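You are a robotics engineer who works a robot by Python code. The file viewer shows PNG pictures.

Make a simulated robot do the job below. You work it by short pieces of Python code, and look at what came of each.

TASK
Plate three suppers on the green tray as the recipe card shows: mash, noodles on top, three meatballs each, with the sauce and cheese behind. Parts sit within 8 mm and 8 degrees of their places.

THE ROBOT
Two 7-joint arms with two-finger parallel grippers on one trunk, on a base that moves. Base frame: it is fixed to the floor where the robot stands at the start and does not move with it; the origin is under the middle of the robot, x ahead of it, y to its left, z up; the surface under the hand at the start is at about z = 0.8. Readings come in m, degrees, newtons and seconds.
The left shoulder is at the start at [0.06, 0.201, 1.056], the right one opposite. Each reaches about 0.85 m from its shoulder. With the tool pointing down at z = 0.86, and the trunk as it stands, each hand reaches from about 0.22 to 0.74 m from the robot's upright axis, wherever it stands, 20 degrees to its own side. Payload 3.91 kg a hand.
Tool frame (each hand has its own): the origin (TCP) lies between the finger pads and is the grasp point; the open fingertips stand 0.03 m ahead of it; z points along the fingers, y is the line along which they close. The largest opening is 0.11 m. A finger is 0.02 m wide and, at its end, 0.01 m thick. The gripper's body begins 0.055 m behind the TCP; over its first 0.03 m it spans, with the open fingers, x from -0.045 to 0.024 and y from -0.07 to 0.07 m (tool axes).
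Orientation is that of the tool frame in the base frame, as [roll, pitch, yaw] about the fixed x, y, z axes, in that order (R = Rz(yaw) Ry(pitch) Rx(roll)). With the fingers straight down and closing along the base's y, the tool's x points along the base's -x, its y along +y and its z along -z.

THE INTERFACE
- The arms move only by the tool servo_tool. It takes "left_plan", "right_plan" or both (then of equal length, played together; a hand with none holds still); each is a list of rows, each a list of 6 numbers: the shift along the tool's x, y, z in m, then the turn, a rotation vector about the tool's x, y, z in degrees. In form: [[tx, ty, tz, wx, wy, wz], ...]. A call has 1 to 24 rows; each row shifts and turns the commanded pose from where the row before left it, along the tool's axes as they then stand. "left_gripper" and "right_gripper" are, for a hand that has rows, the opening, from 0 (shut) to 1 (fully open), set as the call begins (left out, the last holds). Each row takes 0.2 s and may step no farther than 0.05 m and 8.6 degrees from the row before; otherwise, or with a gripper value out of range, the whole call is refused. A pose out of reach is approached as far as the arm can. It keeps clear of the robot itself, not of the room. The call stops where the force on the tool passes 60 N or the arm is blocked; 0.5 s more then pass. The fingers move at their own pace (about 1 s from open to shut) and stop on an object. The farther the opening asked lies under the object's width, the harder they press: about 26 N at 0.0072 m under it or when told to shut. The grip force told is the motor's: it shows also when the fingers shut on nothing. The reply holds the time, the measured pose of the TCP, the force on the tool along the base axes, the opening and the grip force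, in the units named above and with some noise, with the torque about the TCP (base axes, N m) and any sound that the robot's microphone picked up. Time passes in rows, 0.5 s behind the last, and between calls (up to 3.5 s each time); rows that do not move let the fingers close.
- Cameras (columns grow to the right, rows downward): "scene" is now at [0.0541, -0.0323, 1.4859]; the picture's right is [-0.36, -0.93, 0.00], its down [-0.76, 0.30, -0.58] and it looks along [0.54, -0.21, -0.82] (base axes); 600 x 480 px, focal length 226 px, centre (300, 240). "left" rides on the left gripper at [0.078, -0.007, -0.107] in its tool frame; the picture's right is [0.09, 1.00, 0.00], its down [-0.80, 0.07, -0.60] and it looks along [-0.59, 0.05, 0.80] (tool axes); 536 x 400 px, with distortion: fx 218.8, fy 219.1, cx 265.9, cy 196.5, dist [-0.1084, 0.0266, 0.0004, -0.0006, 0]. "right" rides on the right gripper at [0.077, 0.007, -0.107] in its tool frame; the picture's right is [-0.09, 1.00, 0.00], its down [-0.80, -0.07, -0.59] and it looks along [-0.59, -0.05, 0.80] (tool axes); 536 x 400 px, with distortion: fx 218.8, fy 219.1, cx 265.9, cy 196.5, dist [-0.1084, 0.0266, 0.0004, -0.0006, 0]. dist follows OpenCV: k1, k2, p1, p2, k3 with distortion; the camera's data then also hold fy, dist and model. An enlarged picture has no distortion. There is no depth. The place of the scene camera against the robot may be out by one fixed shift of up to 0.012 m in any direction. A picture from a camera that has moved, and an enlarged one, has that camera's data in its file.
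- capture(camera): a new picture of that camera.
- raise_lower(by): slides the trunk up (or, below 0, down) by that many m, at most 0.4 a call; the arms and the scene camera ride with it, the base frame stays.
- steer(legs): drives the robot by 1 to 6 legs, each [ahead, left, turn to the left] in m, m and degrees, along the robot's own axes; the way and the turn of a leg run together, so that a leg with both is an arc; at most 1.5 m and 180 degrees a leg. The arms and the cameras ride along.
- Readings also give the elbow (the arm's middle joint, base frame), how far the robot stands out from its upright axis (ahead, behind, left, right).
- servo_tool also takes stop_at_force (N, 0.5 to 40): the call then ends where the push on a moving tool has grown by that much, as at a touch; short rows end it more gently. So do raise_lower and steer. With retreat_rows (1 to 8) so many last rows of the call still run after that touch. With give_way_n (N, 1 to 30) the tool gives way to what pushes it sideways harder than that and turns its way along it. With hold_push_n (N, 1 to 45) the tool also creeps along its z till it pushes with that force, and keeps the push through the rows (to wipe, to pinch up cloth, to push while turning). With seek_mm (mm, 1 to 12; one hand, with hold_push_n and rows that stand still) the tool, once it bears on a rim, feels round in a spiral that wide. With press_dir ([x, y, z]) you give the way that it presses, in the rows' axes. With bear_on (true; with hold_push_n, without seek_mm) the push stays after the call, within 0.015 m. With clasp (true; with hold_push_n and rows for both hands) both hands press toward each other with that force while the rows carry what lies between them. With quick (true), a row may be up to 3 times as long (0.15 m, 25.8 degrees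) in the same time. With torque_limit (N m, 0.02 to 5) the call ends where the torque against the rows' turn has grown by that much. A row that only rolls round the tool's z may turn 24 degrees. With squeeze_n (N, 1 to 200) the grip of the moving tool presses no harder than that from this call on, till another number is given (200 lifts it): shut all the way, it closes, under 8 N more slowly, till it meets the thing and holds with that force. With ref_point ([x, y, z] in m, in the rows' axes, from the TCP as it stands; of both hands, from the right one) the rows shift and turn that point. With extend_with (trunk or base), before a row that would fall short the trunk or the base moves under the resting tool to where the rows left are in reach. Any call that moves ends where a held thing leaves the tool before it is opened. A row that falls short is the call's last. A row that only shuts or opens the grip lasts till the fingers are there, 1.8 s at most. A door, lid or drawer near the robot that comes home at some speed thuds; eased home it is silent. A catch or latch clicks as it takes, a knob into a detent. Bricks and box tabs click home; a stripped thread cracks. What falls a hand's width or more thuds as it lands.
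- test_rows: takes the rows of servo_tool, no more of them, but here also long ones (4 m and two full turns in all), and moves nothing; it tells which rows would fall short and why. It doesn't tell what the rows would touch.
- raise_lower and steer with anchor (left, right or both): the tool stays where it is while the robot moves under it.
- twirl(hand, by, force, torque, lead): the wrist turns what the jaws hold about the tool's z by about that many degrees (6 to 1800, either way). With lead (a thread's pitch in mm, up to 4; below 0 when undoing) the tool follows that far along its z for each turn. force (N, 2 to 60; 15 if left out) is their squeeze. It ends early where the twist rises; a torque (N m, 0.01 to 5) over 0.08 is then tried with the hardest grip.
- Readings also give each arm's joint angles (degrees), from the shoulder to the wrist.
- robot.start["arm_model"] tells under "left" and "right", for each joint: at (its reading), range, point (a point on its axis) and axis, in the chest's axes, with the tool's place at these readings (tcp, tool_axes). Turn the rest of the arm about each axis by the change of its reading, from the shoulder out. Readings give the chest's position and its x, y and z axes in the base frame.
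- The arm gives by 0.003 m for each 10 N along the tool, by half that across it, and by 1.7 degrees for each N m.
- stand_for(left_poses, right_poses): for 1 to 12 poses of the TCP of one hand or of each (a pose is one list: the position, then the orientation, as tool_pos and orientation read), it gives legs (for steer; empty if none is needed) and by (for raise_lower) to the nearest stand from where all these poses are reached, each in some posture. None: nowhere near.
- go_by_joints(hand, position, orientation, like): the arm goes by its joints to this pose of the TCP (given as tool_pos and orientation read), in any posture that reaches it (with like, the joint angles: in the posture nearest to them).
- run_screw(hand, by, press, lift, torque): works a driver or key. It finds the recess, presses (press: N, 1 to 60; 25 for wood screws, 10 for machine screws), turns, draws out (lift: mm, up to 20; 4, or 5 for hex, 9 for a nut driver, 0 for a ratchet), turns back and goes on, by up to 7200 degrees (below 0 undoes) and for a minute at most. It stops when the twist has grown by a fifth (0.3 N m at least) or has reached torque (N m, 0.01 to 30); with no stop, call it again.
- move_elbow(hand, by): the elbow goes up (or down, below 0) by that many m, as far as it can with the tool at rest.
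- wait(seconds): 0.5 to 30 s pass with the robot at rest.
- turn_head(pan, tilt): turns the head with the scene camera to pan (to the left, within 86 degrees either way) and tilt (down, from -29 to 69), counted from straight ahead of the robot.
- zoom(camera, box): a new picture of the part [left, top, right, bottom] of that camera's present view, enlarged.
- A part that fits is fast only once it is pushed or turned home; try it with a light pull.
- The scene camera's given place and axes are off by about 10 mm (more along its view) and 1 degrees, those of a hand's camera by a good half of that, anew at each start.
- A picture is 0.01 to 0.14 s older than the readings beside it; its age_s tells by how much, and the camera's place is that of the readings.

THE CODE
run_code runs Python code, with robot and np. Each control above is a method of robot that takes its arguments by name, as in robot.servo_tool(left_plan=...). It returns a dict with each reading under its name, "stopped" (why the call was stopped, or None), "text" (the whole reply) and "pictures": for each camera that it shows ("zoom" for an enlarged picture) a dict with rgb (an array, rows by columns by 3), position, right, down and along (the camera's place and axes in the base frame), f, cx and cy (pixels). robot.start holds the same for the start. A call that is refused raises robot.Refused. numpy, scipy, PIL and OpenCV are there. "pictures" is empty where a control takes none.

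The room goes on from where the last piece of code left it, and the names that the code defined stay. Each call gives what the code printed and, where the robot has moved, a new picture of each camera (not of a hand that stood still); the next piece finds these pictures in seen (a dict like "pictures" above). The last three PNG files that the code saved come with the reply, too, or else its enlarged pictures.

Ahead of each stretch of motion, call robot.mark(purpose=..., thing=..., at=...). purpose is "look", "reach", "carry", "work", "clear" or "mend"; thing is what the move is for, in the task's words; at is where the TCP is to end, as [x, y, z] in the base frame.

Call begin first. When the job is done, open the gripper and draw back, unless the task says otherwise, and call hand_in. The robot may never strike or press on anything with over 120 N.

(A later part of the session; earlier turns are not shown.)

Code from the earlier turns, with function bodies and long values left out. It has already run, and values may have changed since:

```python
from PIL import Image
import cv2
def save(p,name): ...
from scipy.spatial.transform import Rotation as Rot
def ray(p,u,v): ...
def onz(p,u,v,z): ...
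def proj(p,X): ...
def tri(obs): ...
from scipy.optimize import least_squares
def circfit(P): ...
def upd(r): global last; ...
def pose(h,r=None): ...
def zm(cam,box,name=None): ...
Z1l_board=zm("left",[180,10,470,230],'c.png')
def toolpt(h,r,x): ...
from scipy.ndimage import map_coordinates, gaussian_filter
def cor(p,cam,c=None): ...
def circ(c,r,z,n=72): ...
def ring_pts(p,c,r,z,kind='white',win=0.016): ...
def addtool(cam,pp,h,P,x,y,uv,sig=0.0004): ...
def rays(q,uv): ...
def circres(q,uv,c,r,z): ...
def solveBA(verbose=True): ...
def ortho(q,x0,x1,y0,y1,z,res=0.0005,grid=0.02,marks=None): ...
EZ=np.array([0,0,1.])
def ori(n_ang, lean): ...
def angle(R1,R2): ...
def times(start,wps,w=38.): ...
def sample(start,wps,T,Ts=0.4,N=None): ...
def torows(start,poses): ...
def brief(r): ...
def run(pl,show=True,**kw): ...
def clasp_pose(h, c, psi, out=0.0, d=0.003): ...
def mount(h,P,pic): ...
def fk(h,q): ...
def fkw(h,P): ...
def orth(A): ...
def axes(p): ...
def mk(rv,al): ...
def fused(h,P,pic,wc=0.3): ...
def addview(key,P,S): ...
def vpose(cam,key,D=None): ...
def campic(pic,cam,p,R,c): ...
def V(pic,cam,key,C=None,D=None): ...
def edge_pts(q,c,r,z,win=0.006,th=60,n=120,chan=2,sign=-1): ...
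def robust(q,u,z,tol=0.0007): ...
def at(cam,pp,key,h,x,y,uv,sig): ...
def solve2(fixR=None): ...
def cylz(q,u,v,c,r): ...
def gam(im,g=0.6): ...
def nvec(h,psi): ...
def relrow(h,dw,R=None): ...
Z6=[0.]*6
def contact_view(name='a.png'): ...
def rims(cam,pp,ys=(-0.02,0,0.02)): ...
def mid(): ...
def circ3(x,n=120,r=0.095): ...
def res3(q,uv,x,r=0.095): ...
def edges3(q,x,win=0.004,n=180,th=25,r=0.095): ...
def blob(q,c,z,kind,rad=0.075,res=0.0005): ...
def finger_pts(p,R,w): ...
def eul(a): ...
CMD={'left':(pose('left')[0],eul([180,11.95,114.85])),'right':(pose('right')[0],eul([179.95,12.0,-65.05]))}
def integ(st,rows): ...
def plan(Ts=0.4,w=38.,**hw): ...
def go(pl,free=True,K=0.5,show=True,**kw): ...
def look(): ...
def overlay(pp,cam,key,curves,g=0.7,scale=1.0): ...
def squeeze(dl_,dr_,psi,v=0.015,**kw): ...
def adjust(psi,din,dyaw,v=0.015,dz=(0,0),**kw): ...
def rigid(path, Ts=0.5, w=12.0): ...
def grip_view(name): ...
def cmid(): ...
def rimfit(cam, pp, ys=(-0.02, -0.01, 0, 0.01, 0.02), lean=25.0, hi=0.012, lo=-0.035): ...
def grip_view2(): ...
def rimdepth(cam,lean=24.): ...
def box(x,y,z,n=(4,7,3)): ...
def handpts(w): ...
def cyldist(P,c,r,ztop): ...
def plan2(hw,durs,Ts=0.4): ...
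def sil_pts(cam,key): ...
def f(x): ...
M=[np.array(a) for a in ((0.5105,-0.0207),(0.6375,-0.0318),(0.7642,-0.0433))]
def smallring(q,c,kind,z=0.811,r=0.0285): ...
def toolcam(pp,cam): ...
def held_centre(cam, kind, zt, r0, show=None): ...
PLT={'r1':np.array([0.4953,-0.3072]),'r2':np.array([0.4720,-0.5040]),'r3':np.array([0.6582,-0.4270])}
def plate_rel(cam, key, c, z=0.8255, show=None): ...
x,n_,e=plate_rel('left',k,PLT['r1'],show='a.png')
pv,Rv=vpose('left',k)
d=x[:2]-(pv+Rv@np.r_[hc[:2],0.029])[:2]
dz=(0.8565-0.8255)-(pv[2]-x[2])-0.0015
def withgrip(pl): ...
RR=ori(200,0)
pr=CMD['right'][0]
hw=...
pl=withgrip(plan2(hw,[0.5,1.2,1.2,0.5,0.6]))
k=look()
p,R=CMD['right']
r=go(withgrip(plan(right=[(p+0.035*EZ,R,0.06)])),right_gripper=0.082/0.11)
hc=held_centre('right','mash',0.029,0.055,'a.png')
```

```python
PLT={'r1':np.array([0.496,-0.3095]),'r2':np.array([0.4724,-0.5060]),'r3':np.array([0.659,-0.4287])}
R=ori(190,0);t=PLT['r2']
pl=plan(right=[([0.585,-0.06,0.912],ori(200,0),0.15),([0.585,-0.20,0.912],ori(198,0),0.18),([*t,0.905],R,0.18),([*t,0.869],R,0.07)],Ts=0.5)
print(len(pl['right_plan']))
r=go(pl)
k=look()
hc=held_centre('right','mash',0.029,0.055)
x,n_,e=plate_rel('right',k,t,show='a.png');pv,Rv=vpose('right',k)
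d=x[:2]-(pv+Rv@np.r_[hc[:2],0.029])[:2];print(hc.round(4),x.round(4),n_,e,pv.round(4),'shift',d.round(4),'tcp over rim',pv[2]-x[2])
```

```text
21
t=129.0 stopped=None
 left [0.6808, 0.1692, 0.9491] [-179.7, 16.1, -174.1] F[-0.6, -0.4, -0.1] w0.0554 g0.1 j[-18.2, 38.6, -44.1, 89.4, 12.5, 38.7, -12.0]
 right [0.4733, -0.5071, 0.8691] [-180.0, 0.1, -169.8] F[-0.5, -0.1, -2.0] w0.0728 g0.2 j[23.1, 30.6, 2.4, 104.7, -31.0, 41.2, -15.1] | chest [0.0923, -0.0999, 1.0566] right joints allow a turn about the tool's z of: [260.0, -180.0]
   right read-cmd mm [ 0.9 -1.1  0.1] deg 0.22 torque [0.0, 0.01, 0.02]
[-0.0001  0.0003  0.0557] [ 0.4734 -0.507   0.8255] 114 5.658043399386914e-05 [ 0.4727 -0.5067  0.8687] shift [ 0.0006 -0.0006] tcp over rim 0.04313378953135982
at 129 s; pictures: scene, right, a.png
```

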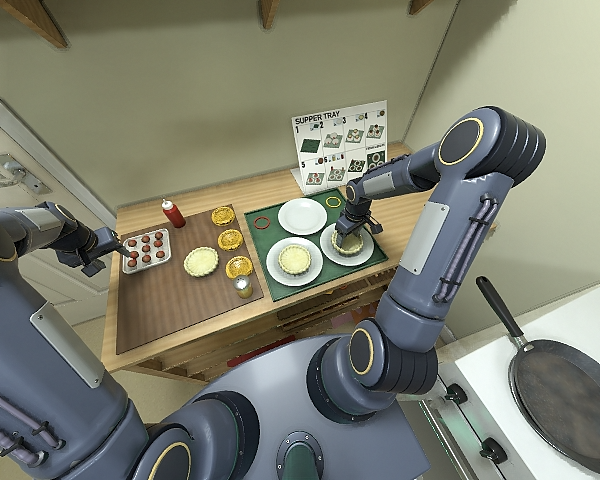

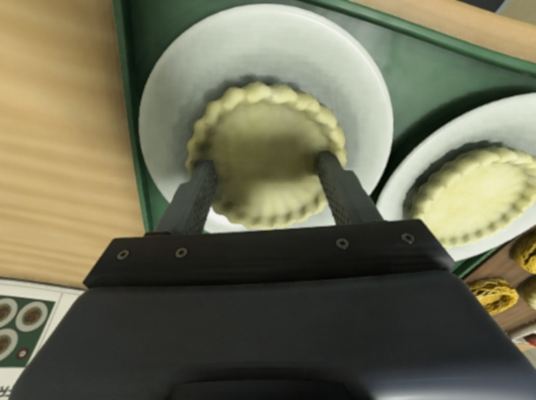

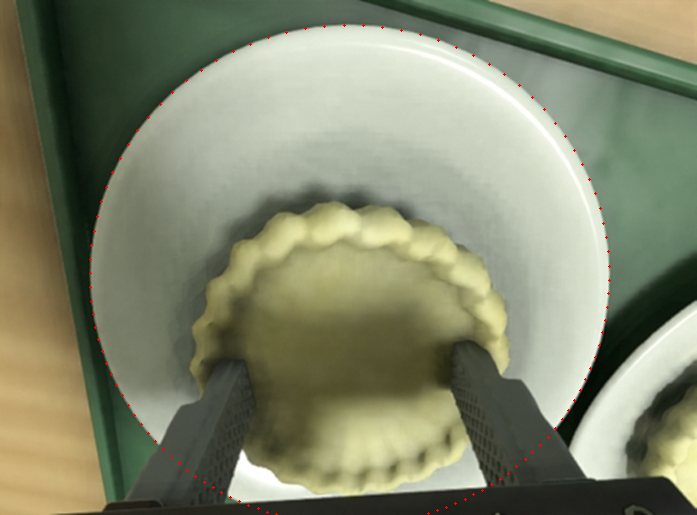

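```python
kT=k;ZT2=zm('scene',[235,180,395,308]);ZBs=zm('scene',[115,222,180,278]);ZNs=zm('scene',[175,195,275,305]);ZBl=zm('left',[145,75,300,205])
p,R=CMD['right'];dz=0.033-(pv[2]-x[2])
r=go(plan(Ts=0.3,right=[(p+np.r_[d,dz],R,0.018)]),free=False)
assert r['right_ft_force'][2]>-0.8
p,R=CMD['right'];RR=ori(200,0)
robot.mark(purpose="reach",thing="last mash",at=[*map(float,M[1]),0.854])
pl=withgrip(plan(right=[(p+0.045*EZ,R,0.12),([0.60,-0.20,0.91],RR,0.22),([*M[1],0.90],RR,0.2),([*M[1],0.864],RR,0.07),([*M[1],0.8535],RR,0.025)]))
print(len(pl['right_plan']))
r=go(pl,right_gripper=0.5,free=False)
k=look()
Image.fromarray(overlay(zm('right',[165,70,375,230]),'right',k,[circ(M[1],0.046,0.823,90),circ(M[1],0.055,0.825,90)],0.8,1.3)).save('a.png')
```

```text
t=132.4 stopped=None
 left [0.6808, 0.1692, 0.9491] [-179.7, 16.1, -174.0] F[0.1, 0.6, 0.4] w0.0554 g0.0 j[-18.2, 38.6, -44.0, 89.5, 12.5, 38.6, -12.0]
 right [0.4726, -0.5071, 0.8576] [-180.0, 0.1, -169.8] F[0.1, 0.4, -1.7] w0.0728 g0.2 j[24.6, 32.0, 3.7, 104.5, -32.7, 40.3, -14.0] | chest [0.0915, -0.1004, 1.0583] right joints allow a turn about the tool's z of: [260.0, -180.0]
   right read-cmd mm [-0.9  0.1 -1.3] deg 0.16 torque [0.02, 0.01, -0.01]
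Traceback (most recent call last):
  File "code77", line 5, in <module>
    assert r['right_ft_force'][2]>-0.8
           ^^^^^^^^^^^^^^^^^^^^^^^^^^^
AssertionError
at 132 s; pictures: scene, right, 325_zoom.png, 326_zoom.png, 327_zoom.png
```

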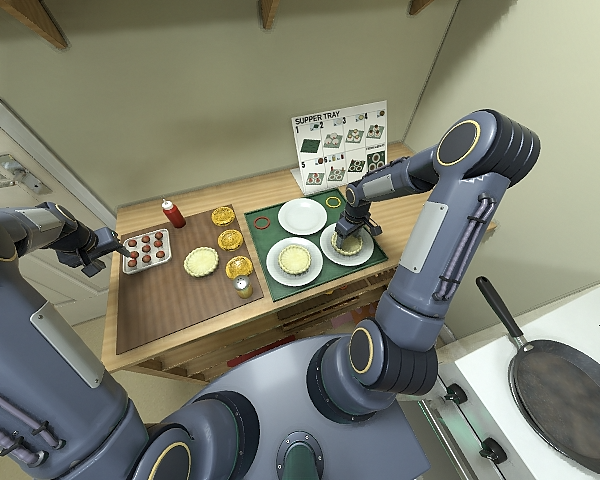

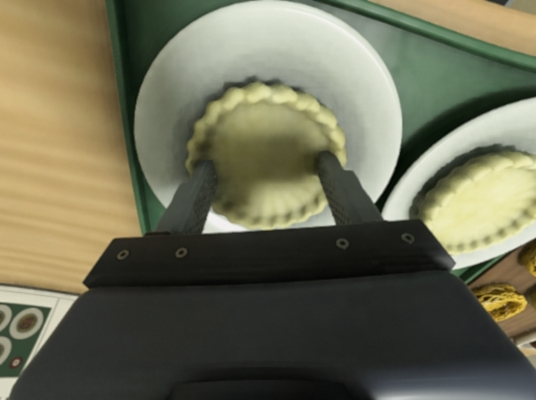

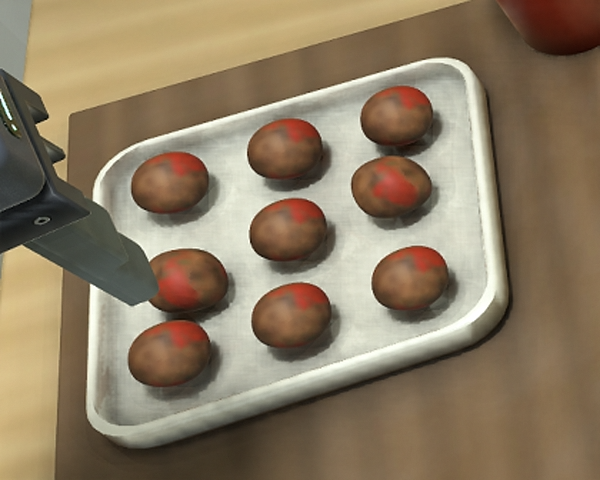

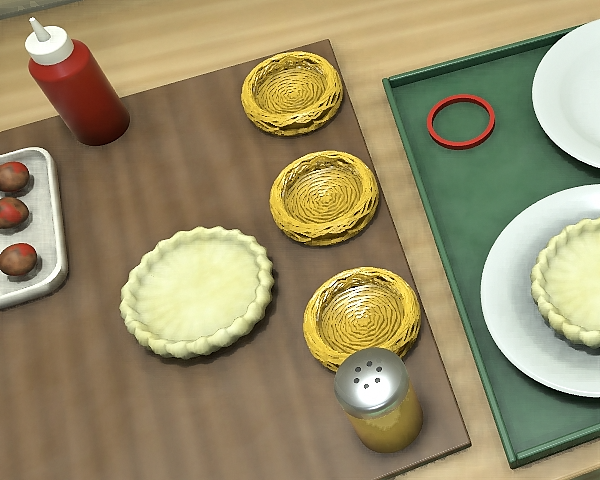

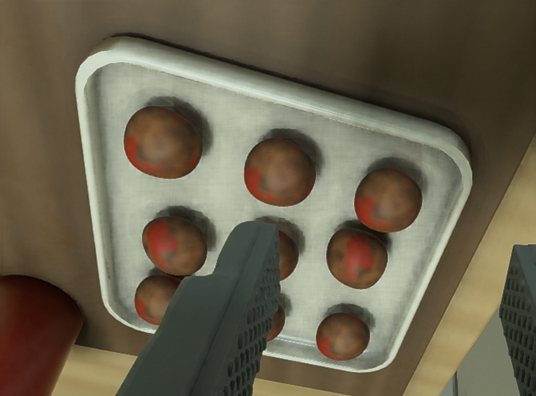

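```python
p,R=CMD['right']
r=go(plan(Ts=0.2,right=[(p-0.0025*EZ,R,0.012)]),free=False)
assert r['right_ft_force'][2]>-0.8
p,R=CMD['right'];RR=ori(200,0)
robot.mark(purpose="reach",thing="last mash",at=[*map(float,M[1]),0.854])
pl=withgrip(plan(right=[(p+0.045*EZ,R,0.12),([0.60,-0.20,0.91],RR,0.22),([*M[1],0.90],RR,0.2),([*M[1],0.864],RR,0.07),([*M[1],0.8535],RR,0.025)]))
print(len(pl['right_plan']))
r=go(pl,right_gripper=0.5,free=False)
k=look()
Image.fromarray(overlay(zm('right',[165,70,375,230]),'right',k,[circ(M[1],0.046,0.823,90),circ(M[1],0.055,0.825,90)],0.8,1.3)).save('a.png')
```

```text
t=135.2 stopped=None
 left [0.6808, 0.1693, 0.9492] [-179.7, 16.1, -174.0] F[-0.2, -0.7, 0.6] w0.0554 g0.1 j[-18.2, 38.7, -44.0, 89.5, 12.5, 38.6, -12.0]
 right [0.472, -0.5073, 0.8588] [-180.0, 0.1, -169.8] F[0.1, -0.3, 1.9] w0.0728 g0.2 j[24.6, 32.2, 3.5, 104.5, -32.8, 40.2, -13.9] | chest [0.0914, -0.1003, 1.0584] right joints allow a turn about the tool's z of: [260.0, -180.0]
   right read-cmd mm [-1.5 -0.1  2.4] deg 0.16 torque [0.02, 0.16, 0.0]
22
t=140.7 stopped=None
 left [0.6807, 0.1696, 0.9491] [-179.6, 16.1, -174.0] F[-0.3, -0.1, 0.8] w0.0554 g0.1 j[-18.2, 38.6, -44.1, 89.5, 12.5, 38.7, -12.0]
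 right [0.6384, -0.0315, 0.8545] [179.7, 0.0, -159.9] F[0.8, 0.2, 0.0] w0.0546 g0.1 j[-28.6, 75.3, 11.0, 54.5, -30.4, 65.2, 22.2] | chest [0.0924, -0.0989, 1.0578] right joints allow a turn about the tool's z of: [180.0, -200.0]
   right read-cmd mm [0.9 0.3 1. ] deg 0.32 torque [-0.01, 0.03, 0.0]
at 141 s; pictures: scene, right, a.png
```

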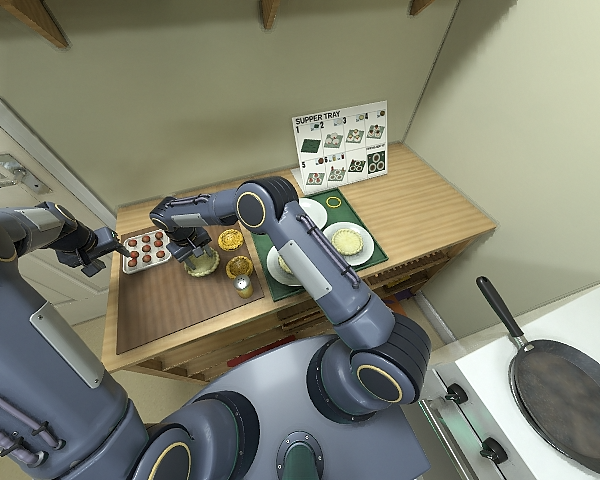

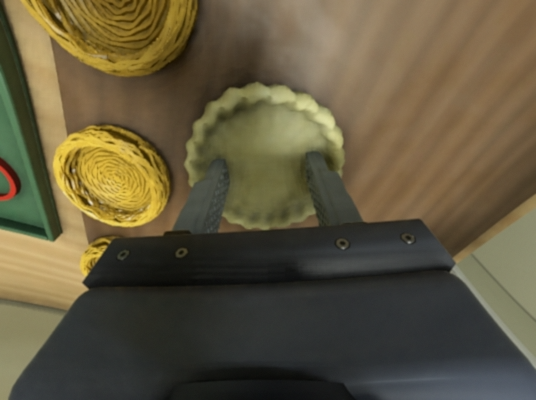

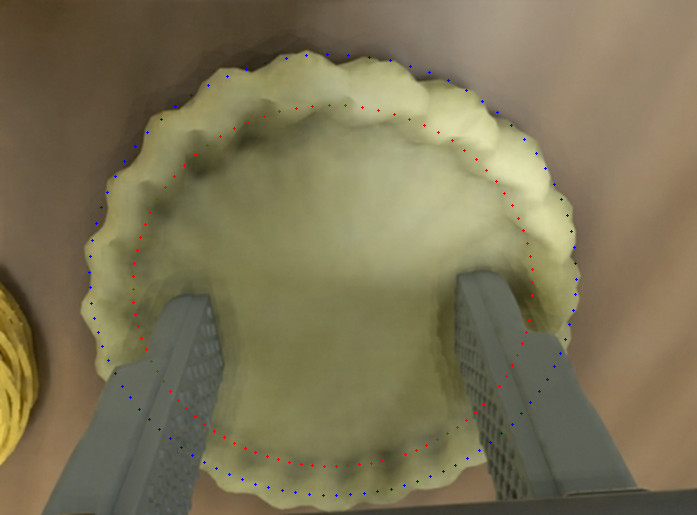

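```python
print(held_centre('right','mash',0.029,0.055).round(4))
p,R=CMD['right']
r=go(plan(Ts=0.2,right=[(p-0.0015*EZ,R,0.01)]),free=False)
robot.mark(purpose="carry",thing="last mash",at=[*map(float,PLT['r3']),0.857])
p,R=CMD['right'];R3=ori(185,0);t=PLT['r3']
pl=withgrip(plan(right=[(p+0.03*EZ,R,0.07),([0.64,-0.08,0.908],R,0.15),([*t,0.905],R3,0.18),([*t,0.869],R3,0.07)],Ts=0.5));print(len(pl['right_plan']))
r=go(pl,right_gripper=0.082/0.11)
k=look()
hc=held_centre('right','mash',0.029,0.055)
x,n_,e=plate_rel('right',k,t,show='a.png');pv,Rv=vpose('right',k)
d=x[:2]-(pv+Rv@np.r_[hc[:2],0.029])[:2];print(hc.round(4),x.round(4),n_,e,pv.round(4),'shift',d.round(4),'tcp over rim',pv[2]-x[2])
```

```text
[-0.0001 -0.0007  0.0557]
t=141.4 stopped=None
 left [0.6806, 0.1696, 0.9492] [-179.6, 16.1, -174.0] F[-1.4, 0.1, 0.3] w0.0554 g0.0 j[-18.2, 38.6, -44.1, 89.5, 12.5, 38.7, -12.0]
 right [0.6359, -0.0309, 0.8544] [179.9, 0.2, -159.8] F[1.8, 0.8, 3.1] w0.0549 g0.0 j[-28.7, 75.4, 10.9, 54.7, -30.5, 64.8, 22.3] | chest [0.0922, -0.0988, 1.0579] right joints allow a turn about the tool's z of: [180.0, -200.0]
   right read-cmd mm [-1.6  0.9  2.4] deg 0.3 torque [-0.12, -0.06, 0.07]
20
t=151.1 stopped=None
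 left [0.6805, 0.1689, 0.9492] [-179.7, 16.1, -174.0] F[0.1, 0.2, -0.3] w0.0554 g0.1 j[-18.3, 38.5, -44.1, 89.5, 12.5, 38.7, -12.0]
 right [0.6589, -0.4296, 0.8694] [-180.0, 0.3, -174.9] F[0.6, -0.2, -1.0] w0.0725 g0.0 j[8.1, 54.3, 5.5, 66.6, -28.3, 60.1, -2.4] | chest [0.0946, -0.0999, 1.0566] right joints allow a turn about the tool's z of: [210.0, -180.0]
   right read-cmd mm [-0.1 -0.9  0.4] deg 0.32 torque [0.0, 0.01, -0.01]
[-0.0006  0.0001  0.056 ] [ 0.6601 -0.4299  0.8248] 114 7.998456109568897e-05 [ 0.6587 -0.4293  0.8692] shift [ 0.0006 -0.0008] tcp over rim 0.044383804489631196
at 151 s; pictures: scene, right, a.png
```

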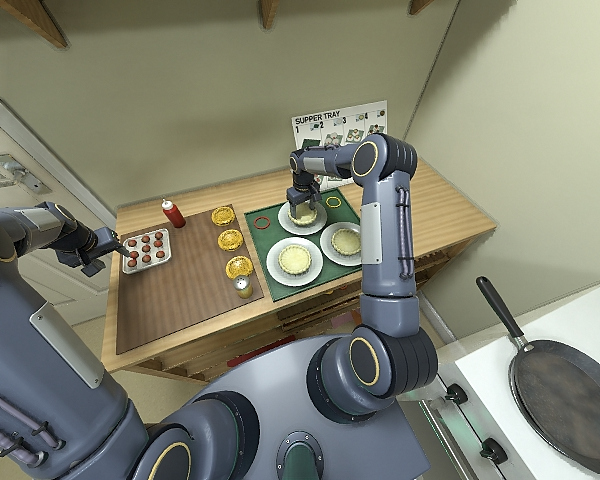

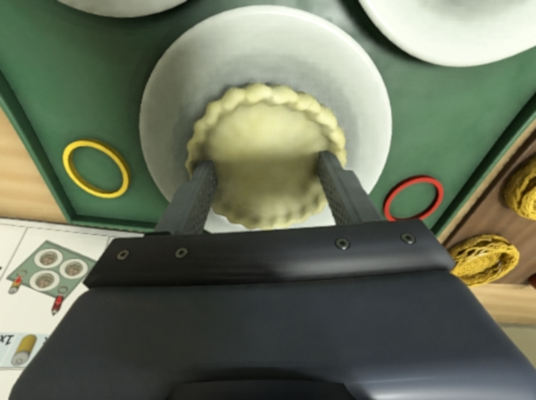

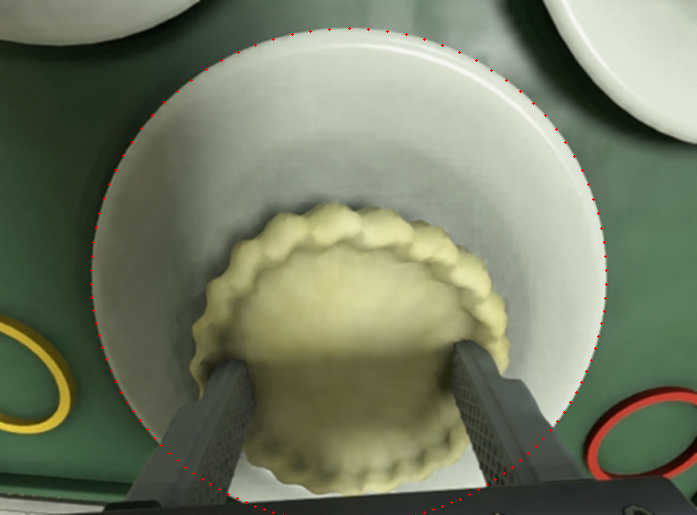

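```python
q=V(zm('right',[40,110,470,240]),'right',k)
print('red',smallring(q,(0.7115,-0.278),'red'),'yellow',smallring(q,(0.675,-0.584),'yellow'))
p,R=CMD['right'];dz=0.0305-(pv[2]-x[2])
r=go(plan(Ts=0.3,right=[(p+np.r_[d,dz],R,0.018)]),free=False)
if r['right_ft_force'][2]<-0.7:
    p,R=CMD['right'];r=go(plan(Ts=0.2,right=[(p-0.002*EZ,R,0.01)]),free=False)
N_=[np.array(a) for a in ((0.5555,-0.1335),(0.678,-0.1448),(0.800,-0.1558))]
p,R=CMD['right'];RR=ori(190,0)
robot.mark(purpose="reach",thing="middle noodle nest",at=[*map(float,N_[1]),0.844])
r=go(withgrip(plan(Ts=0.2,right=[(p+0.03*EZ,R,0.1)])),right_gripper=0.55,show=False)
r=go(plan(right=[([0.665,-0.36,0.905],R,0.18),([*N_[1],0.90],RR,0.2),([*N_[1],0.875],RR,0.08)]),right_gripper=0.96)
k=look()
ZN2=zm('right',[170,70,370,230]);kN=k
cv=[circ(N_[1],0.043,0.822,90),circ(N_[1],0.033,0.826,90),circ(N_[1],0.033,0.812,90)]
Image.fromarray(np.hstack([overlay(ZN2,'right',k,cv,1,1.5)[:590],overlay(ZNs,'scene',kT,cv,1,3)[380:970,700:1300]])).save('a.png')
```

```text
red (array([ 0.7118, -0.2822,  0.0274]), 50) yellow (array([ 0.6761, -0.5843,  0.0274]), 60)
t=154.8 stopped=None
 left [0.6803, 0.1693, 0.9493] [-179.7, 16.1, -174.0] F[-0.6, 1.0, -1.5] w0.0554 g0.0 j[-18.2, 38.5, -44.1, 89.5, 12.5, 38.7, -12.0]
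 right [0.6592, -0.4286, 0.8572] [179.9, 0.0, -175.0] F[0.6, 0.5, 3.7] w0.0725 g0.0 j[8.3, 55.8, 5.2, 66.1, -28.4, 59.3, -2.4] | chest [0.0942, -0.0996, 1.0567] right joints allow a turn about the tool's z of: [210.0, -180.0]
   right read-cmd mm [-0.3  1.3  1.9] deg 0.14 torque [-0.05, 0.11, -0.02]
t=160.3 stopped=None
 left [0.6802, 0.1693, 0.9486] [-179.7, 16.1, -174.0] F[0.7, 0.5, 0.9] w0.0554 g0.1 j[-18.3, 38.5, -44.2, 89.5, 12.4, 38.8, -12.0]
 right [0.6755, -0.1456, 0.8741] [179.9, -0.4, -170.3] F[0.0, 0.2, 0.0] w0.1054 g0.0 j[-19.4, 68.4, 7.2, 57.1, -27.6, 65.7, 20.0] | chest [0.0933, -0.0991, 1.0562] right joints allow a turn about the tool's z of: [180.0, -200.0]
   right read-cmd mm [-2.5 -0.8 -0.9] deg 0.51 torque [0.0, 0.01, -0.04]
at 160 s; pictures: scene, right, a.png
```

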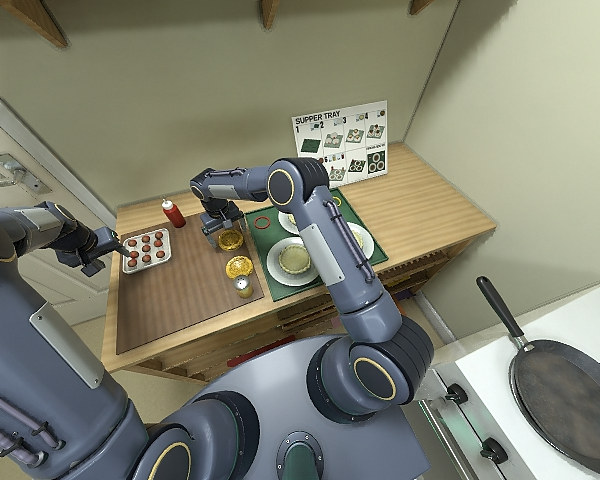

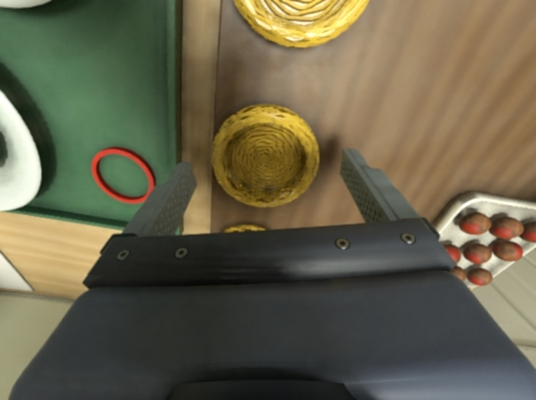

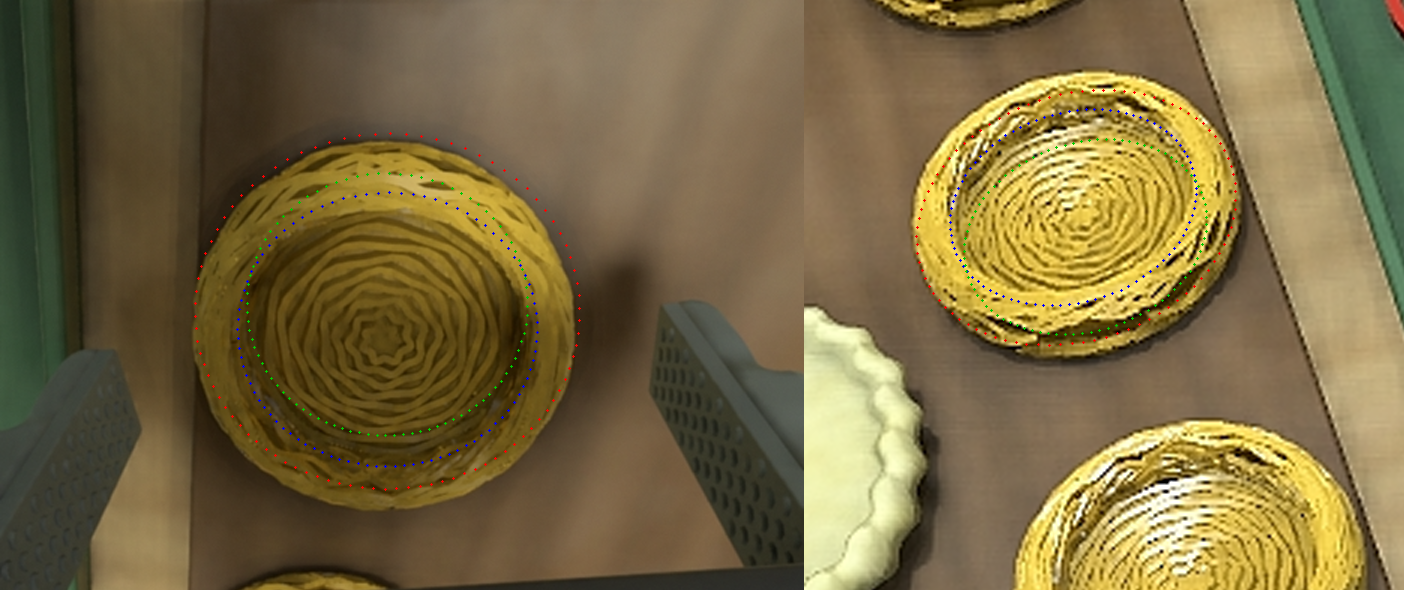

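```python
X,e=tri([(V(ZN2,'right',kN),258.7,226.7),(V(ZNs,'scene',kT),324.7,197.7)]);print(X.round(4),e)
def nest_outline(q,c,z=0.822,r0=0.043,ang=np.arange(0,360,4)):
    im=gaussian_filter(q['rgb'].astype(float),(0.8,0.8,0));g=(im[...,0]+im[...,1]-2*im[...,2])/(im.sum(2)+40);U=[]
    for t in np.radians(ang):
        rr=np.linspace(r0-0.012,r0+0.016,101);uv=proj(q,np.stack([c[0]+rr*np.cos(t),c[1]+rr*np.sin(t),np.full(101,z)],1))
        if uv.min()<1 or uv[:,0].max()>g.shape[1]-2 or uv[:,1].max()>g.shape[0]-2: continue
        v=map_coordinates(g,[uv[:,1],uv[:,0]],order=1);th=(np.percentile(v[:30],60)+np.median(v[-15:]))/2;j=np.where(v>th)[0]
        if len(j) and j[-1]<98: U.append(uv[j[-1]])
    return np.array(U)
def hullres(q,U,c,prof):
    return np.min([circres(q,U,c,r_,z_) for r_,z_ in prof],0)
vs=[(V(ZN2,'right',kN),),(V(ZNs,'scene',kT),),(V(Z1l_board,'left',1),)]
obs=[(v[0],nest_outline(v[0],N_[1])) for v in vs]
def f(x): return np.concatenate([hullres(q_,U,x[:2],[(x[2],x[3]),(x[4],x[5]),(x[6],0.807)]) for q_,U in obs])
so=least_squares(f,[*N_[1],0.041,0.829,0.043,0.822,0.04],loss='cauchy',f_scale=0.0006,x_scale=0.001);print(so.x.round(4),np.median(np.abs(so.fun)))
NP=[(so.x[2],so.x[3]),(so.x[4],so.x[5]),(so.x[6],0.807)]
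q=V(ZNs,'scene',kT)
for c in N_:
    U=nest_outline(q,c);print(least_squares(lambda x:hullres(q,U,x,NP),c,loss='cauchy',f_scale=0.0006).x.round(4))
print(least_squares(lambda x:hullres(*obs[0],x,NP),N_[1],loss='cauchy',f_scale=0.0006).x.round(4),vpose('right',kN)[0])
```

```text
[ 0.6806 -0.1448  0.8182] [0.0005, 0.0005]
[ 0.6822 -0.1455  0.0422  0.8265  0.0442  0.8175  0.0422] 0.00036739404434740774
[ 0.558  -0.1341]
[ 0.6826 -0.1454]
[ 0.8067 -0.1564]
[ 0.682  -0.1456] [ 0.6751636  -0.14512298  0.87404309]
at 160 s; pictures: none, as the robot has not moved
```

```python
N_=[np.array(a) for a in ((0.558,-0.134),(0.682,-0.1455),(0.8065,-0.1564))]
p,R=CMD['right'];pv=vpose('right',kN)[0]
d=np.r_[N_[1],0.8445]-pv
r=go(plan(Ts=0.3,right=[(p+d*[1,1,0.35],R,0.04),(p+d,R,0.04)]))
def nest_in_tool(cam,zbase,up=np.array([0,0,-1.]),show=None):
    # middle of the held nest's base in the tool frame; 'up' is the nest's axis in the tool frame, zbase the base's place along the tool's z
    pp=zm(cam,[165,65,375,228]);q=toolcam(pp,cam)
    Rn=Rot.align_vectors([up,[0,1,0]],[[0,0,1],[0,1,0]])[0].as_matrix();o=np.array([0,0,zbase])
    q2=dict(q)
    for n in ('right','down','along'): q2[n]=Rn.T@q[n]
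    q2['position']=Rn.T@(q['position']-o)+[0,0,0.805]
    U=nest_outline(q2,(0,0),ang=np.r_[np.arange(112,250,3),np.arange(-40,41,3)])
    so=least_squares(lambda x:hullres(q2,U,x,NP),[0,0],loss='cauchy',f_scale=0.0006)
    if show:
        im=pp['rgb'].copy()
        for a,b in U: cv2.circle(im,(int(a),int(b)),1,(255,0,0),-1)
        for a,b in proj(q2,circ(so.x,*NP[0])): cv2.circle(im,(int(a),int(b)),1,(0,0,255),-1)
        Image.fromarray(im).save(show)
    return o+Rn@np.r_[so.x,0]
robot.mark(purpose="carry",thing="middle noodle nest",at=[*map(float,PLT['r3']),0.866])
r=go({'right_plan':[Z6]},right_gripper=0.0,squeeze_n=14)
assert 0.078<r['right_width']<0.092
p,R=CMD['right'];R3=ori(185,0);t=PLT['r3']
pl=plan(right=[(p+0.04*EZ,R,0.09),([0.677,-0.20,0.905],R,0.15),([*t,0.905],R3,0.18),([*t,0.879],R3,0.07)],Ts=0.5)
r=go(pl)
k=look()
hc=nest_in_tool('right',0.0395,show='b.png')
x,n_,e=plate_rel('right',k,t,show='a.png');pv,Rv=vpose('right',k)
d=x[:2]-(pv+Rv@hc)[:2];print(hc.round(4),x.round(4),n_,e,pv.round(4),'shift',d.round(4),'tcp over rim',pv[2]-x[2])
```

```text
t=162.0 stopped=None
 left [0.6801, 0.1693, 0.9487] [-179.7, 16.1, -174.0] F[-0.5, 0.0, -0.7] w0.0554 g0.1 j[-18.3, 38.5, -44.2, 89.5, 12.4, 38.8, -12.0]
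 right [0.6842, -0.1458, 0.8456] [179.9, -0.3, -170.3] F[-0.2, 0.1, 0.6] w0.1054 g0.0 j[-18.5, 72.3, 6.7, 54.3, -27.9, 64.1, 19.1] | chest [0.0933, -0.0991, 1.0562] right joints allow a turn about the tool's z of: [180.0, -200.0]
   right read-cmd mm [ 0.6 -0.2  0.6] deg 0.29 torque [-0.05, 0.01, -0.02]
t=163.7 stopped=None
 left [0.6802, 0.1693, 0.9487] [-179.7, 16.1, -174.0] F[0.0, -0.6, 0.8] w0.0554 g0.0 j[-18.3, 38.5, -44.2, 89.5, 12.4, 38.8, -12.0]
 right [0.6842, -0.1459, 0.845] [-179.7, -0.2, -169.8] F[0.1, -1.1, -0.3] w0.0824 g13.0 j[-18.7, 72.2, 6.6, 54.4, -28.1, 64.2, 18.9] | chest [0.0933, -0.0991, 1.0562] right joints allow a turn about the tool's z of: [180.0, -200.0]
   right read-cmd mm [ 0.3 -0.2 -0.3] deg 0.5 torque [-0.02, -0.01, 0.0]
t=167.0 stopped=None
 left [0.6811, 0.1693, 0.9486] [-179.7, 16.1, -174.0] F[0.1, 0.0, -0.3] w0.0554 g0.1 j[-18.2, 38.6, -44.1, 89.5, 12.5, 38.5, -12.1]
 right [0.6598, -0.4289, 0.8776] [-179.9, 0.2, -175.1] F[-0.4, -0.1, -0.6] w0.0824 g12.8 j[7.5, 53.8, 5.1, 66.4, -27.8, 60.9, -2.4] | chest [0.0931, -0.1003, 1.0583] right joints allow a turn about the tool's z of: [210.0, -180.0]
   right read-cmd mm [ 0.8 -0.2 -1.4] deg 0.25 torque [0.0, 0.0, -0.02]
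[ 0.0016 -0.0003  0.0395] [ 0.6604 -0.4302  0.825 ] 110 6.896640309365931e-05 [ 0.6595 -0.4285  0.8774] shift [ 0.0023 -0.0013] tcp over rim 0.0523680196876013
at 167 s; pictures: scene, right, b.png, a.png
```

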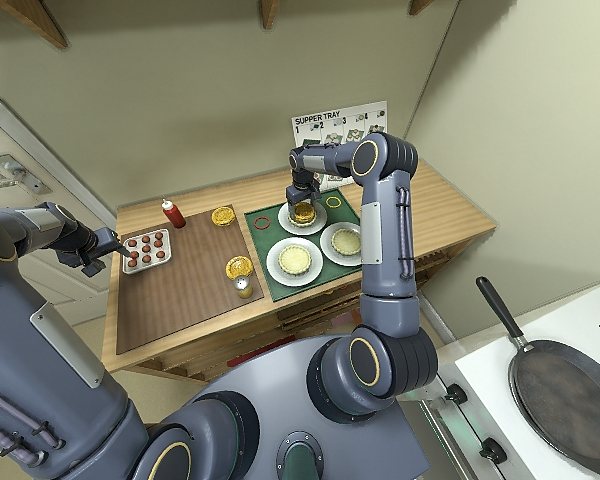

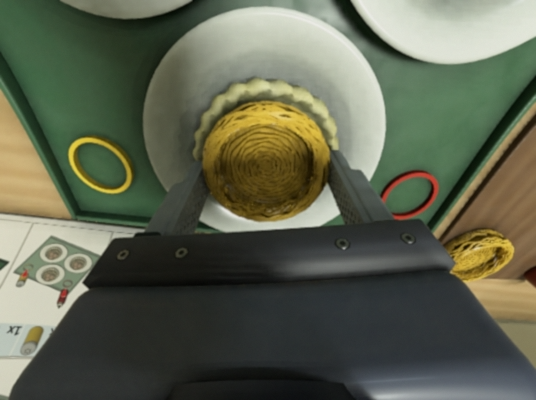

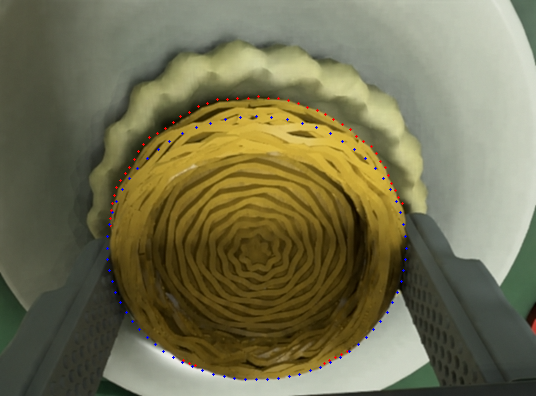

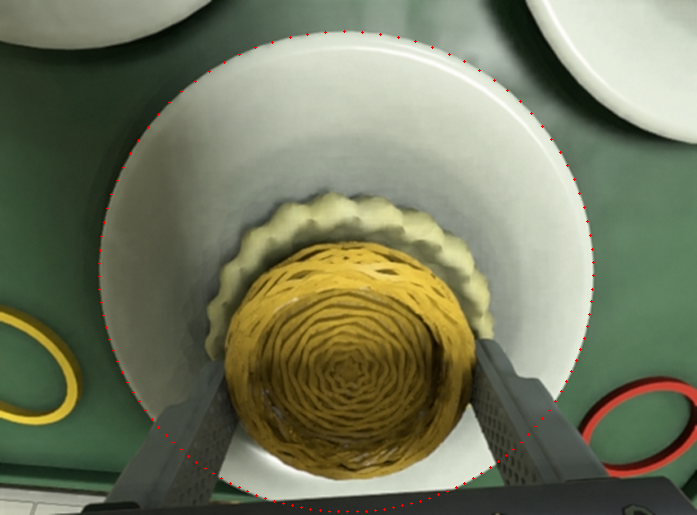

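```python
def land(h,d,dz,thr=0.3,v=0.018):
    p,R=CMD[h]
    r=go(plan(Ts=0.3,**{h:[(p+np.r_[d,dz*0.4],R,v*1.5),(p+np.r_[d,dz],R,v)]}),free=False)
    if r[h+'_ft_force'][2]<thr:
        p,R=CMD[h];r=go(plan(Ts=0.2,**{h:[(p-0.002*EZ,R,0.01)]}),free=False)
    return r
r=land('right',d,0.040-(pv[2]-x[2]))
p,R=CMD['right'];R2=ori(192,17)
g3=np.r_[N_[2],0.822]-0.024*R2[:,2]
pl=withgrip(plan(right=[(p+0.04*EZ,R,0.1),([0.73,-0.27,0.91],ori(190,10),0.18),(g3-0.05*R2[:,2],R2,0.18),(g3-0.028*R2[:,2],R2,0.07)]))
print(g3,len(pl['right_plan']),robot.test_rows(right_plan=torows(CMD['right'],[(p+0.04*EZ,R),(g3-0.05*R2[:,2],R2),(g3,R2),(g3+0.05*EZ-[0.01,0,0],R2)]))['text'])
robot.mark(purpose="reach",thing="far noodle nest",at=[*map(float,g3)])
r=go(pl,right_gripper=0.95)
k=look();pp=zm('right',[170,70,370,230]);q=V(pp,'right',k);U=nest_outline(q,N_[2])
cn=least_squares(lambda x:hullres(q,U,x,NP),N_[2],loss='cauchy',f_scale=0.0006).x;pv=vpose('right',k)[0];print(cn.round(4),pv.round(4))
Image.fromarray(overlay(pp,'right',k,[circ(cn,*NP[0]),circ(cn,*NP[2])],1,1.2)).save('a.png');zm('scene',[235,180,395,308],'b.png');
```

```text
t=168.4 stopped=None
 left [0.681, 0.1694, 0.9487] [-179.7, 16.1, -174.0] F[0.2, -1.0, -0.8] w0.0554 g0.0 j[-18.2, 38.6, -44.1, 89.6, 12.5, 38.5, -12.1]
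 right [0.6611, -0.4289, 0.8665] [179.8, 0.2, -175.2] F[0.5, 0.3, -0.7] w0.0824 g12.8 j[7.9, 55.2, 4.9, 65.5, -27.9, 60.2, -2.6] | chest [0.093, -0.1003, 1.0583] right joints allow a turn about the tool's z of: [210.0, -180.0]
   right read-cmd mm [-0.6  1.2  0.6] deg 0.32 torque [-0.02, 0.02, 0.02]
t=169.0 stopped=None
 left [0.6808, 0.1696, 0.9487] [-179.7, 16.1, -174.0] F[-0.3, -0.3, 0.2] w0.0554 g0.1 j[-18.2, 38.6, -44.0, 89.5, 12.5, 38.5, -12.1]
 right [0.661, -0.4289, 0.866] [-179.9, 0.3, -175.1] F[-0.7, -0.1, 5.3] w0.0824 g13.0 j[7.9, 55.3, 4.9, 65.5, -27.9, 60.1, -2.7] | chest [0.0927, -0.1, 1.0584] right joints allow a turn about the tool's z of: [210.0, -180.0]
   right read-cmd mm [-0.7  1.2  2.1] deg 0.26 torque [0.01, 0.07, 0.03]
[ 0.79963642 -0.1578589   0.84495131] 15 every row is in reach
t=173.6 stopped=None
 left [0.6804, 0.1698, 0.9497] [-179.7, 16.1, -174.0] F[0.3, 0.3, -0.2] w0.0554 g0.1 j[-18.2, 38.6, -44.1, 89.6, 12.5, 38.5, -12.1]
 right [0.7911, -0.1589, 0.8721] [179.9, 16.6, -168.1] F[-0.4, -0.2, 0.1] w0.1041 g0.0 j[-16.9, 78.6, 6.0, 35.3, -28.6, 57.8, 9.7] | chest [0.0936, -0.0985, 1.0573] right joints allow a turn about the tool's z of: [170.0, -190.0]
   right read-cmd mm [-0.5  0.7  0.4] deg 0.42 torque [0.01, -0.03, -0.01]
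[ 0.8076 -0.1547] [ 0.7907 -0.1586  0.8721]
at 174 s; pictures: scene, right, a.png, b.png
```

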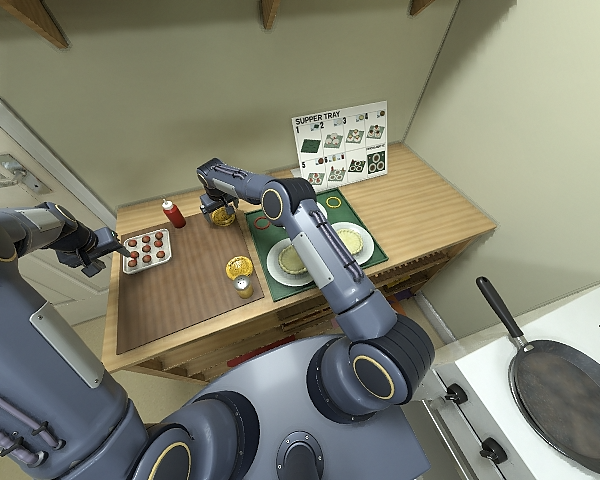

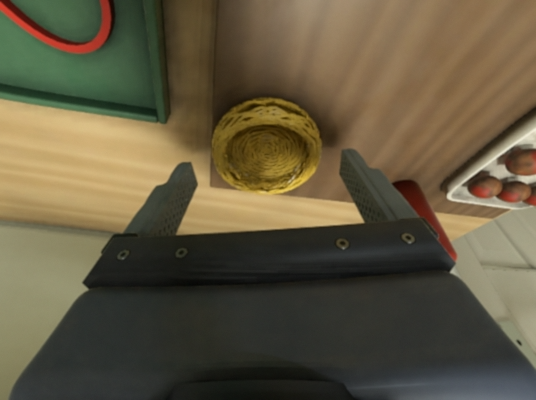

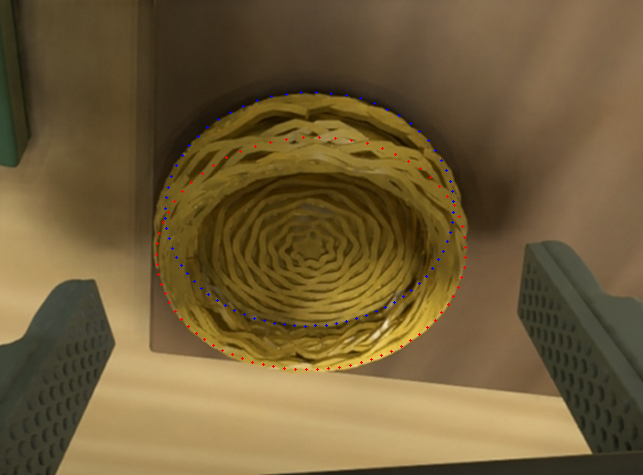

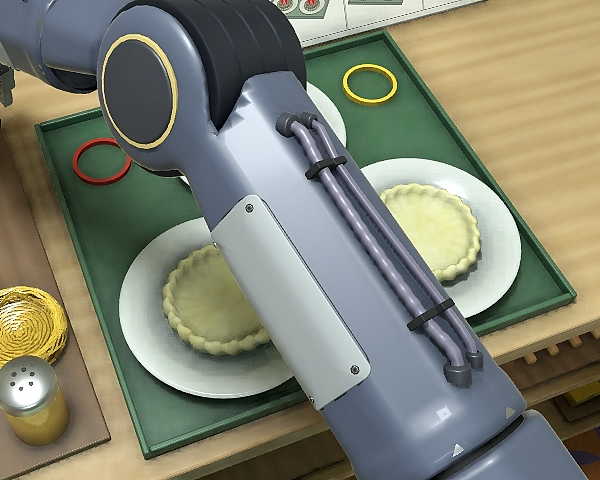

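```python
g3=np.r_[cn,0.822]-0.024*R2[:,2];p,R=CMD['right']
r=go(plan(Ts=0.3,right=[(p+(g3-pv),R2,0.04)]))
robot.mark(purpose="carry",thing="far noodle nest",at=[*map(float,PLT['r2']),0.866])
r=go({'right_plan':[Z6]},right_gripper=0.0,squeeze_n=14)
assert 0.078<r['right_width']<0.092
p,R=CMD['right'];R3=ori(180,17);t=PLT['r2']-(R3@[0,0,0.024])[:2]
up=R.T@EZ;zb_=0.024+0.017/np.cos(np.radians(17))
pl=plan(right=[(p+[-0.008,0,0.04],R,0.09),([0.76,-0.20,0.915],R,0.15),([*t,0.912],R3,0.2),([*t,0.881],R3,0.07)],Ts=0.5)
print(len(pl['right_plan']),robot.test_rows(**pl)['text'])
r=go(pl)
k=look()
hc=nest_in_tool('right',zb_,up,show='b.png')
x,n_,e=plate_rel('right',k,PLT['r2'],show='a.png');pv,Rv=vpose('right',k)
base=pv+Rv@hc;d=x[:2]-base[:2];print(hc.round(4),x.round(4),n_,e,pv.round(4),'shift',d.round(4),'base over rim',base[2]-x[2])
```

```text
t=175.1 stopped=None
 left [0.6804, 0.1698, 0.9497] [-179.7, 16.1, -174.0] F[-0.6, -0.1, -0.9] w0.0554 g0.1 j[-18.2, 38.6, -44.1, 89.6, 12.5, 38.5, -12.1]
 right [0.8012, -0.1553, 0.8453] [179.8, 17.2, -168.1] F[-1.2, 0.1, 0.0] w0.1041 g0.1 j[-16.4, 83.6, 5.9, 30.0, -28.5, 57.2, 8.5] | chest [0.0936, -0.0985, 1.0573] right joints allow a turn about the tool's z of: [170.0, -180.0]
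   right read-cmd mm [-0.1  1.6  0.5] deg 0.28 torque [0.02, 0.02, 0.05]
t=176.9 stopped=None
 left [0.6804, 0.1698, 0.9497] [-179.7, 16.1, -174.0] F[-0.5, -0.7, 0.2] w0.0554 g0.0 j[-18.2, 38.6, -44.1, 89.6, 12.5, 38.5, -12.1]
 right [0.8016, -0.1552, 0.8458] [179.9, 16.9, -168.0] F[-0.4, -0.5, 0.7] w0.0826 g12.5 j[-16.5, 84.1, 6.0, 28.8, -28.4, 58.2, 8.2] | chest [0.0936, -0.0985, 1.0573] right joints allow a turn about the tool's z of: [170.0, -180.0]
   right read-cmd mm [0.3 0.9 0.8] deg 0.17 torque [-0.02, 0.0, 0.0]
20 every row is in reach
t=181.9 stopped=None
 left [0.681, 0.1692, 0.9485] [-179.7, 16.1, -174.0] F[-0.1, 0.0, -1.0] w0.0554 g0.1 j[-18.0, 38.8, -43.9, 89.4, 12.6, 38.5, -12.1]
 right [0.4647, -0.5061, 0.8794] [179.7, 17.4, -179.9] F[0.0, 0.0, -0.9] w0.0826 g12.8 j[29.0, 23.1, 2.6, 116.7, -26.6, 18.7, -13.2] | chest [0.0925, -0.1003, 1.0589] right joints allow a turn about the tool's z of: [270.0, -190.0]
   right read-cmd mm [-0.7 -0.1 -1.6] deg 0.53 torque [-0.01, 0.01, 0.0]
[ 0.0045 -0.0003  0.0404] [ 0.4735 -0.5061  0.8255] 110 0.00015564859579682983 [ 0.4648 -0.5058  0.8797] shift [ 0.0009 -0.0002] base over rim 0.01431861143417712
at 182 s; pictures: scene, right, b.png, a.png
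```

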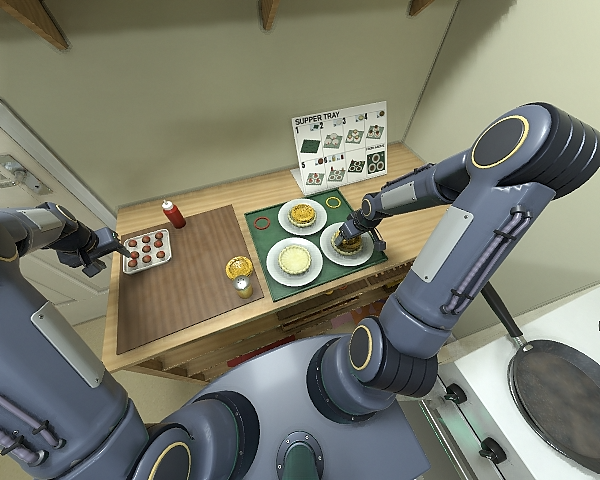

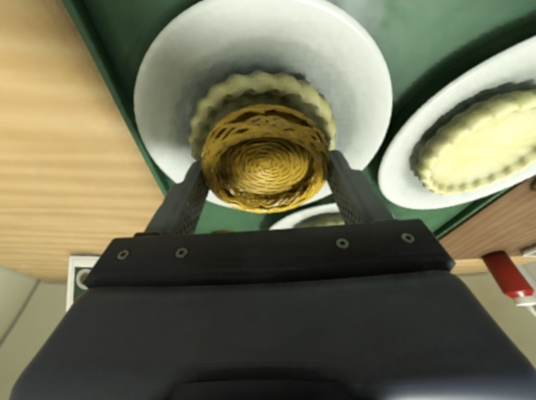

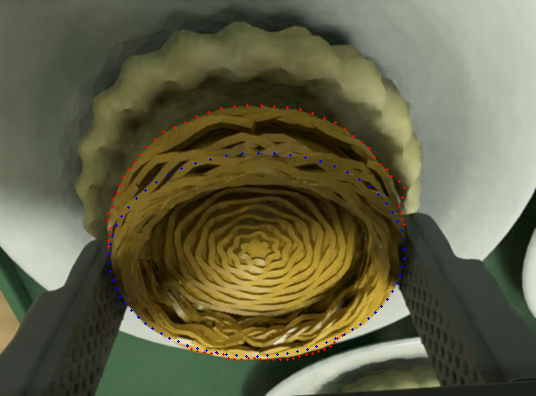

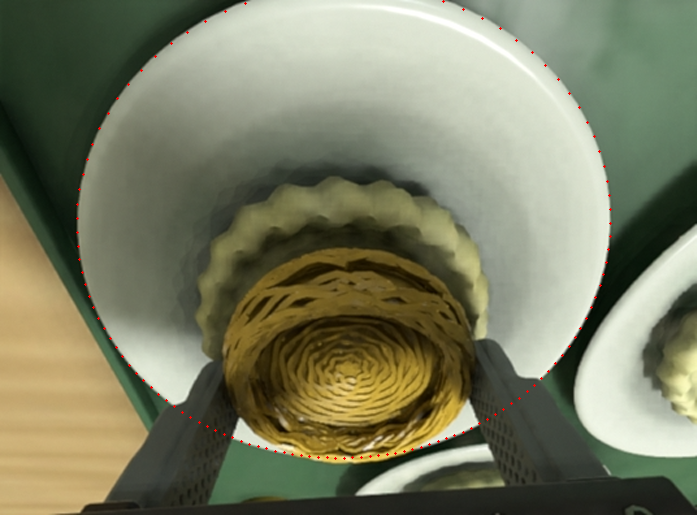

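```python
r=land('right',d,-0.0003-(base[2]-x[2]))
p,R=CMD['right'];R2=ori(190,0)
robot.mark(purpose="reach",thing="last noodle nest",at=[*map(float,N_[0]),0.8445])
pl=withgrip(plan(right=[(p-0.04*R[:,2],R,0.1),([0.56,-0.27,0.915],ori(186,4),0.18),([*N_[0],0.905],R2,0.18),([*N_[0],0.872],R2,0.07)]))
print(len(pl['right_plan']))
r=go(pl,right_gripper=0.95)
k=look();pp=zm('right',[170,70,370,230]);q=V(pp,'right',k);U=nest_outline(q,N_[0])
cn=least_squares(lambda x:hullres(q,U,x,NP),N_[0],loss='cauchy',f_scale=0.0006).x;pv=vpose('right',k)[0];print(cn.round(4),pv.round(4))
Image.fromarray(overlay(pp,'right',k,[circ(cn,*NP[0]),circ(cn,*NP[2])],1,1.2)).save('a.png');zm('scene',[235,180,395,308],'b.png');
```

```text
t=183.2 stopped=None
 left [0.6807, 0.1696, 0.9486] [-179.7, 16.1, -174.0] F[-0.7, 0.1, -0.1] w0.0554 g0.0 j[-18.0, 38.8, -43.9, 89.4, 12.6, 38.4, -12.1]
 right [0.4663, -0.5063, 0.8677] [179.7, 17.5, -179.9] F[0.2, 1.5, 7.7] w0.0826 g12.6 j[28.4, 25.2, 1.3, 116.5, -27.6, 16.4, -12.4] | chest [0.0921, -0.0999, 1.0591] right joints allow a turn about the tool's z of: [270.0, -190.0]
   right read-cmd mm [ 0.4 -0.1  2.1] deg 0.45 torque [0.02, 0.03, -0.03]
19
t=189.1 stopped=None
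 left [0.6814, 0.17, 0.9485] [-179.7, 16.1, -174.0] F[1.1, 1.2, -0.4] w0.0554 g0.0 j[-18.0, 38.8, -43.9, 89.5, 12.6, 38.4, -12.1]
 right [0.5583, -0.1363, 0.8735] [179.9, 0.1, -170.0] F[-0.6, 0.5, -0.3] w0.1045 g0.1 j[-24.3, 54.8, 5.0, 89.3, -29.3, 49.3, 32.7] | chest [0.0934, -0.0987, 1.0576] right joints allow a turn about the tool's z of: [200.0, -230.0]
   right read-cmd mm [ 0.3 -2.3  1.5] deg 0.14 torque [-0.01, 0.01, 0.02]
[ 0.5568 -0.134 ] [ 0.5575 -0.1357  0.873 ]
at 189 s; pictures: scene, right, a.png, b.png
```

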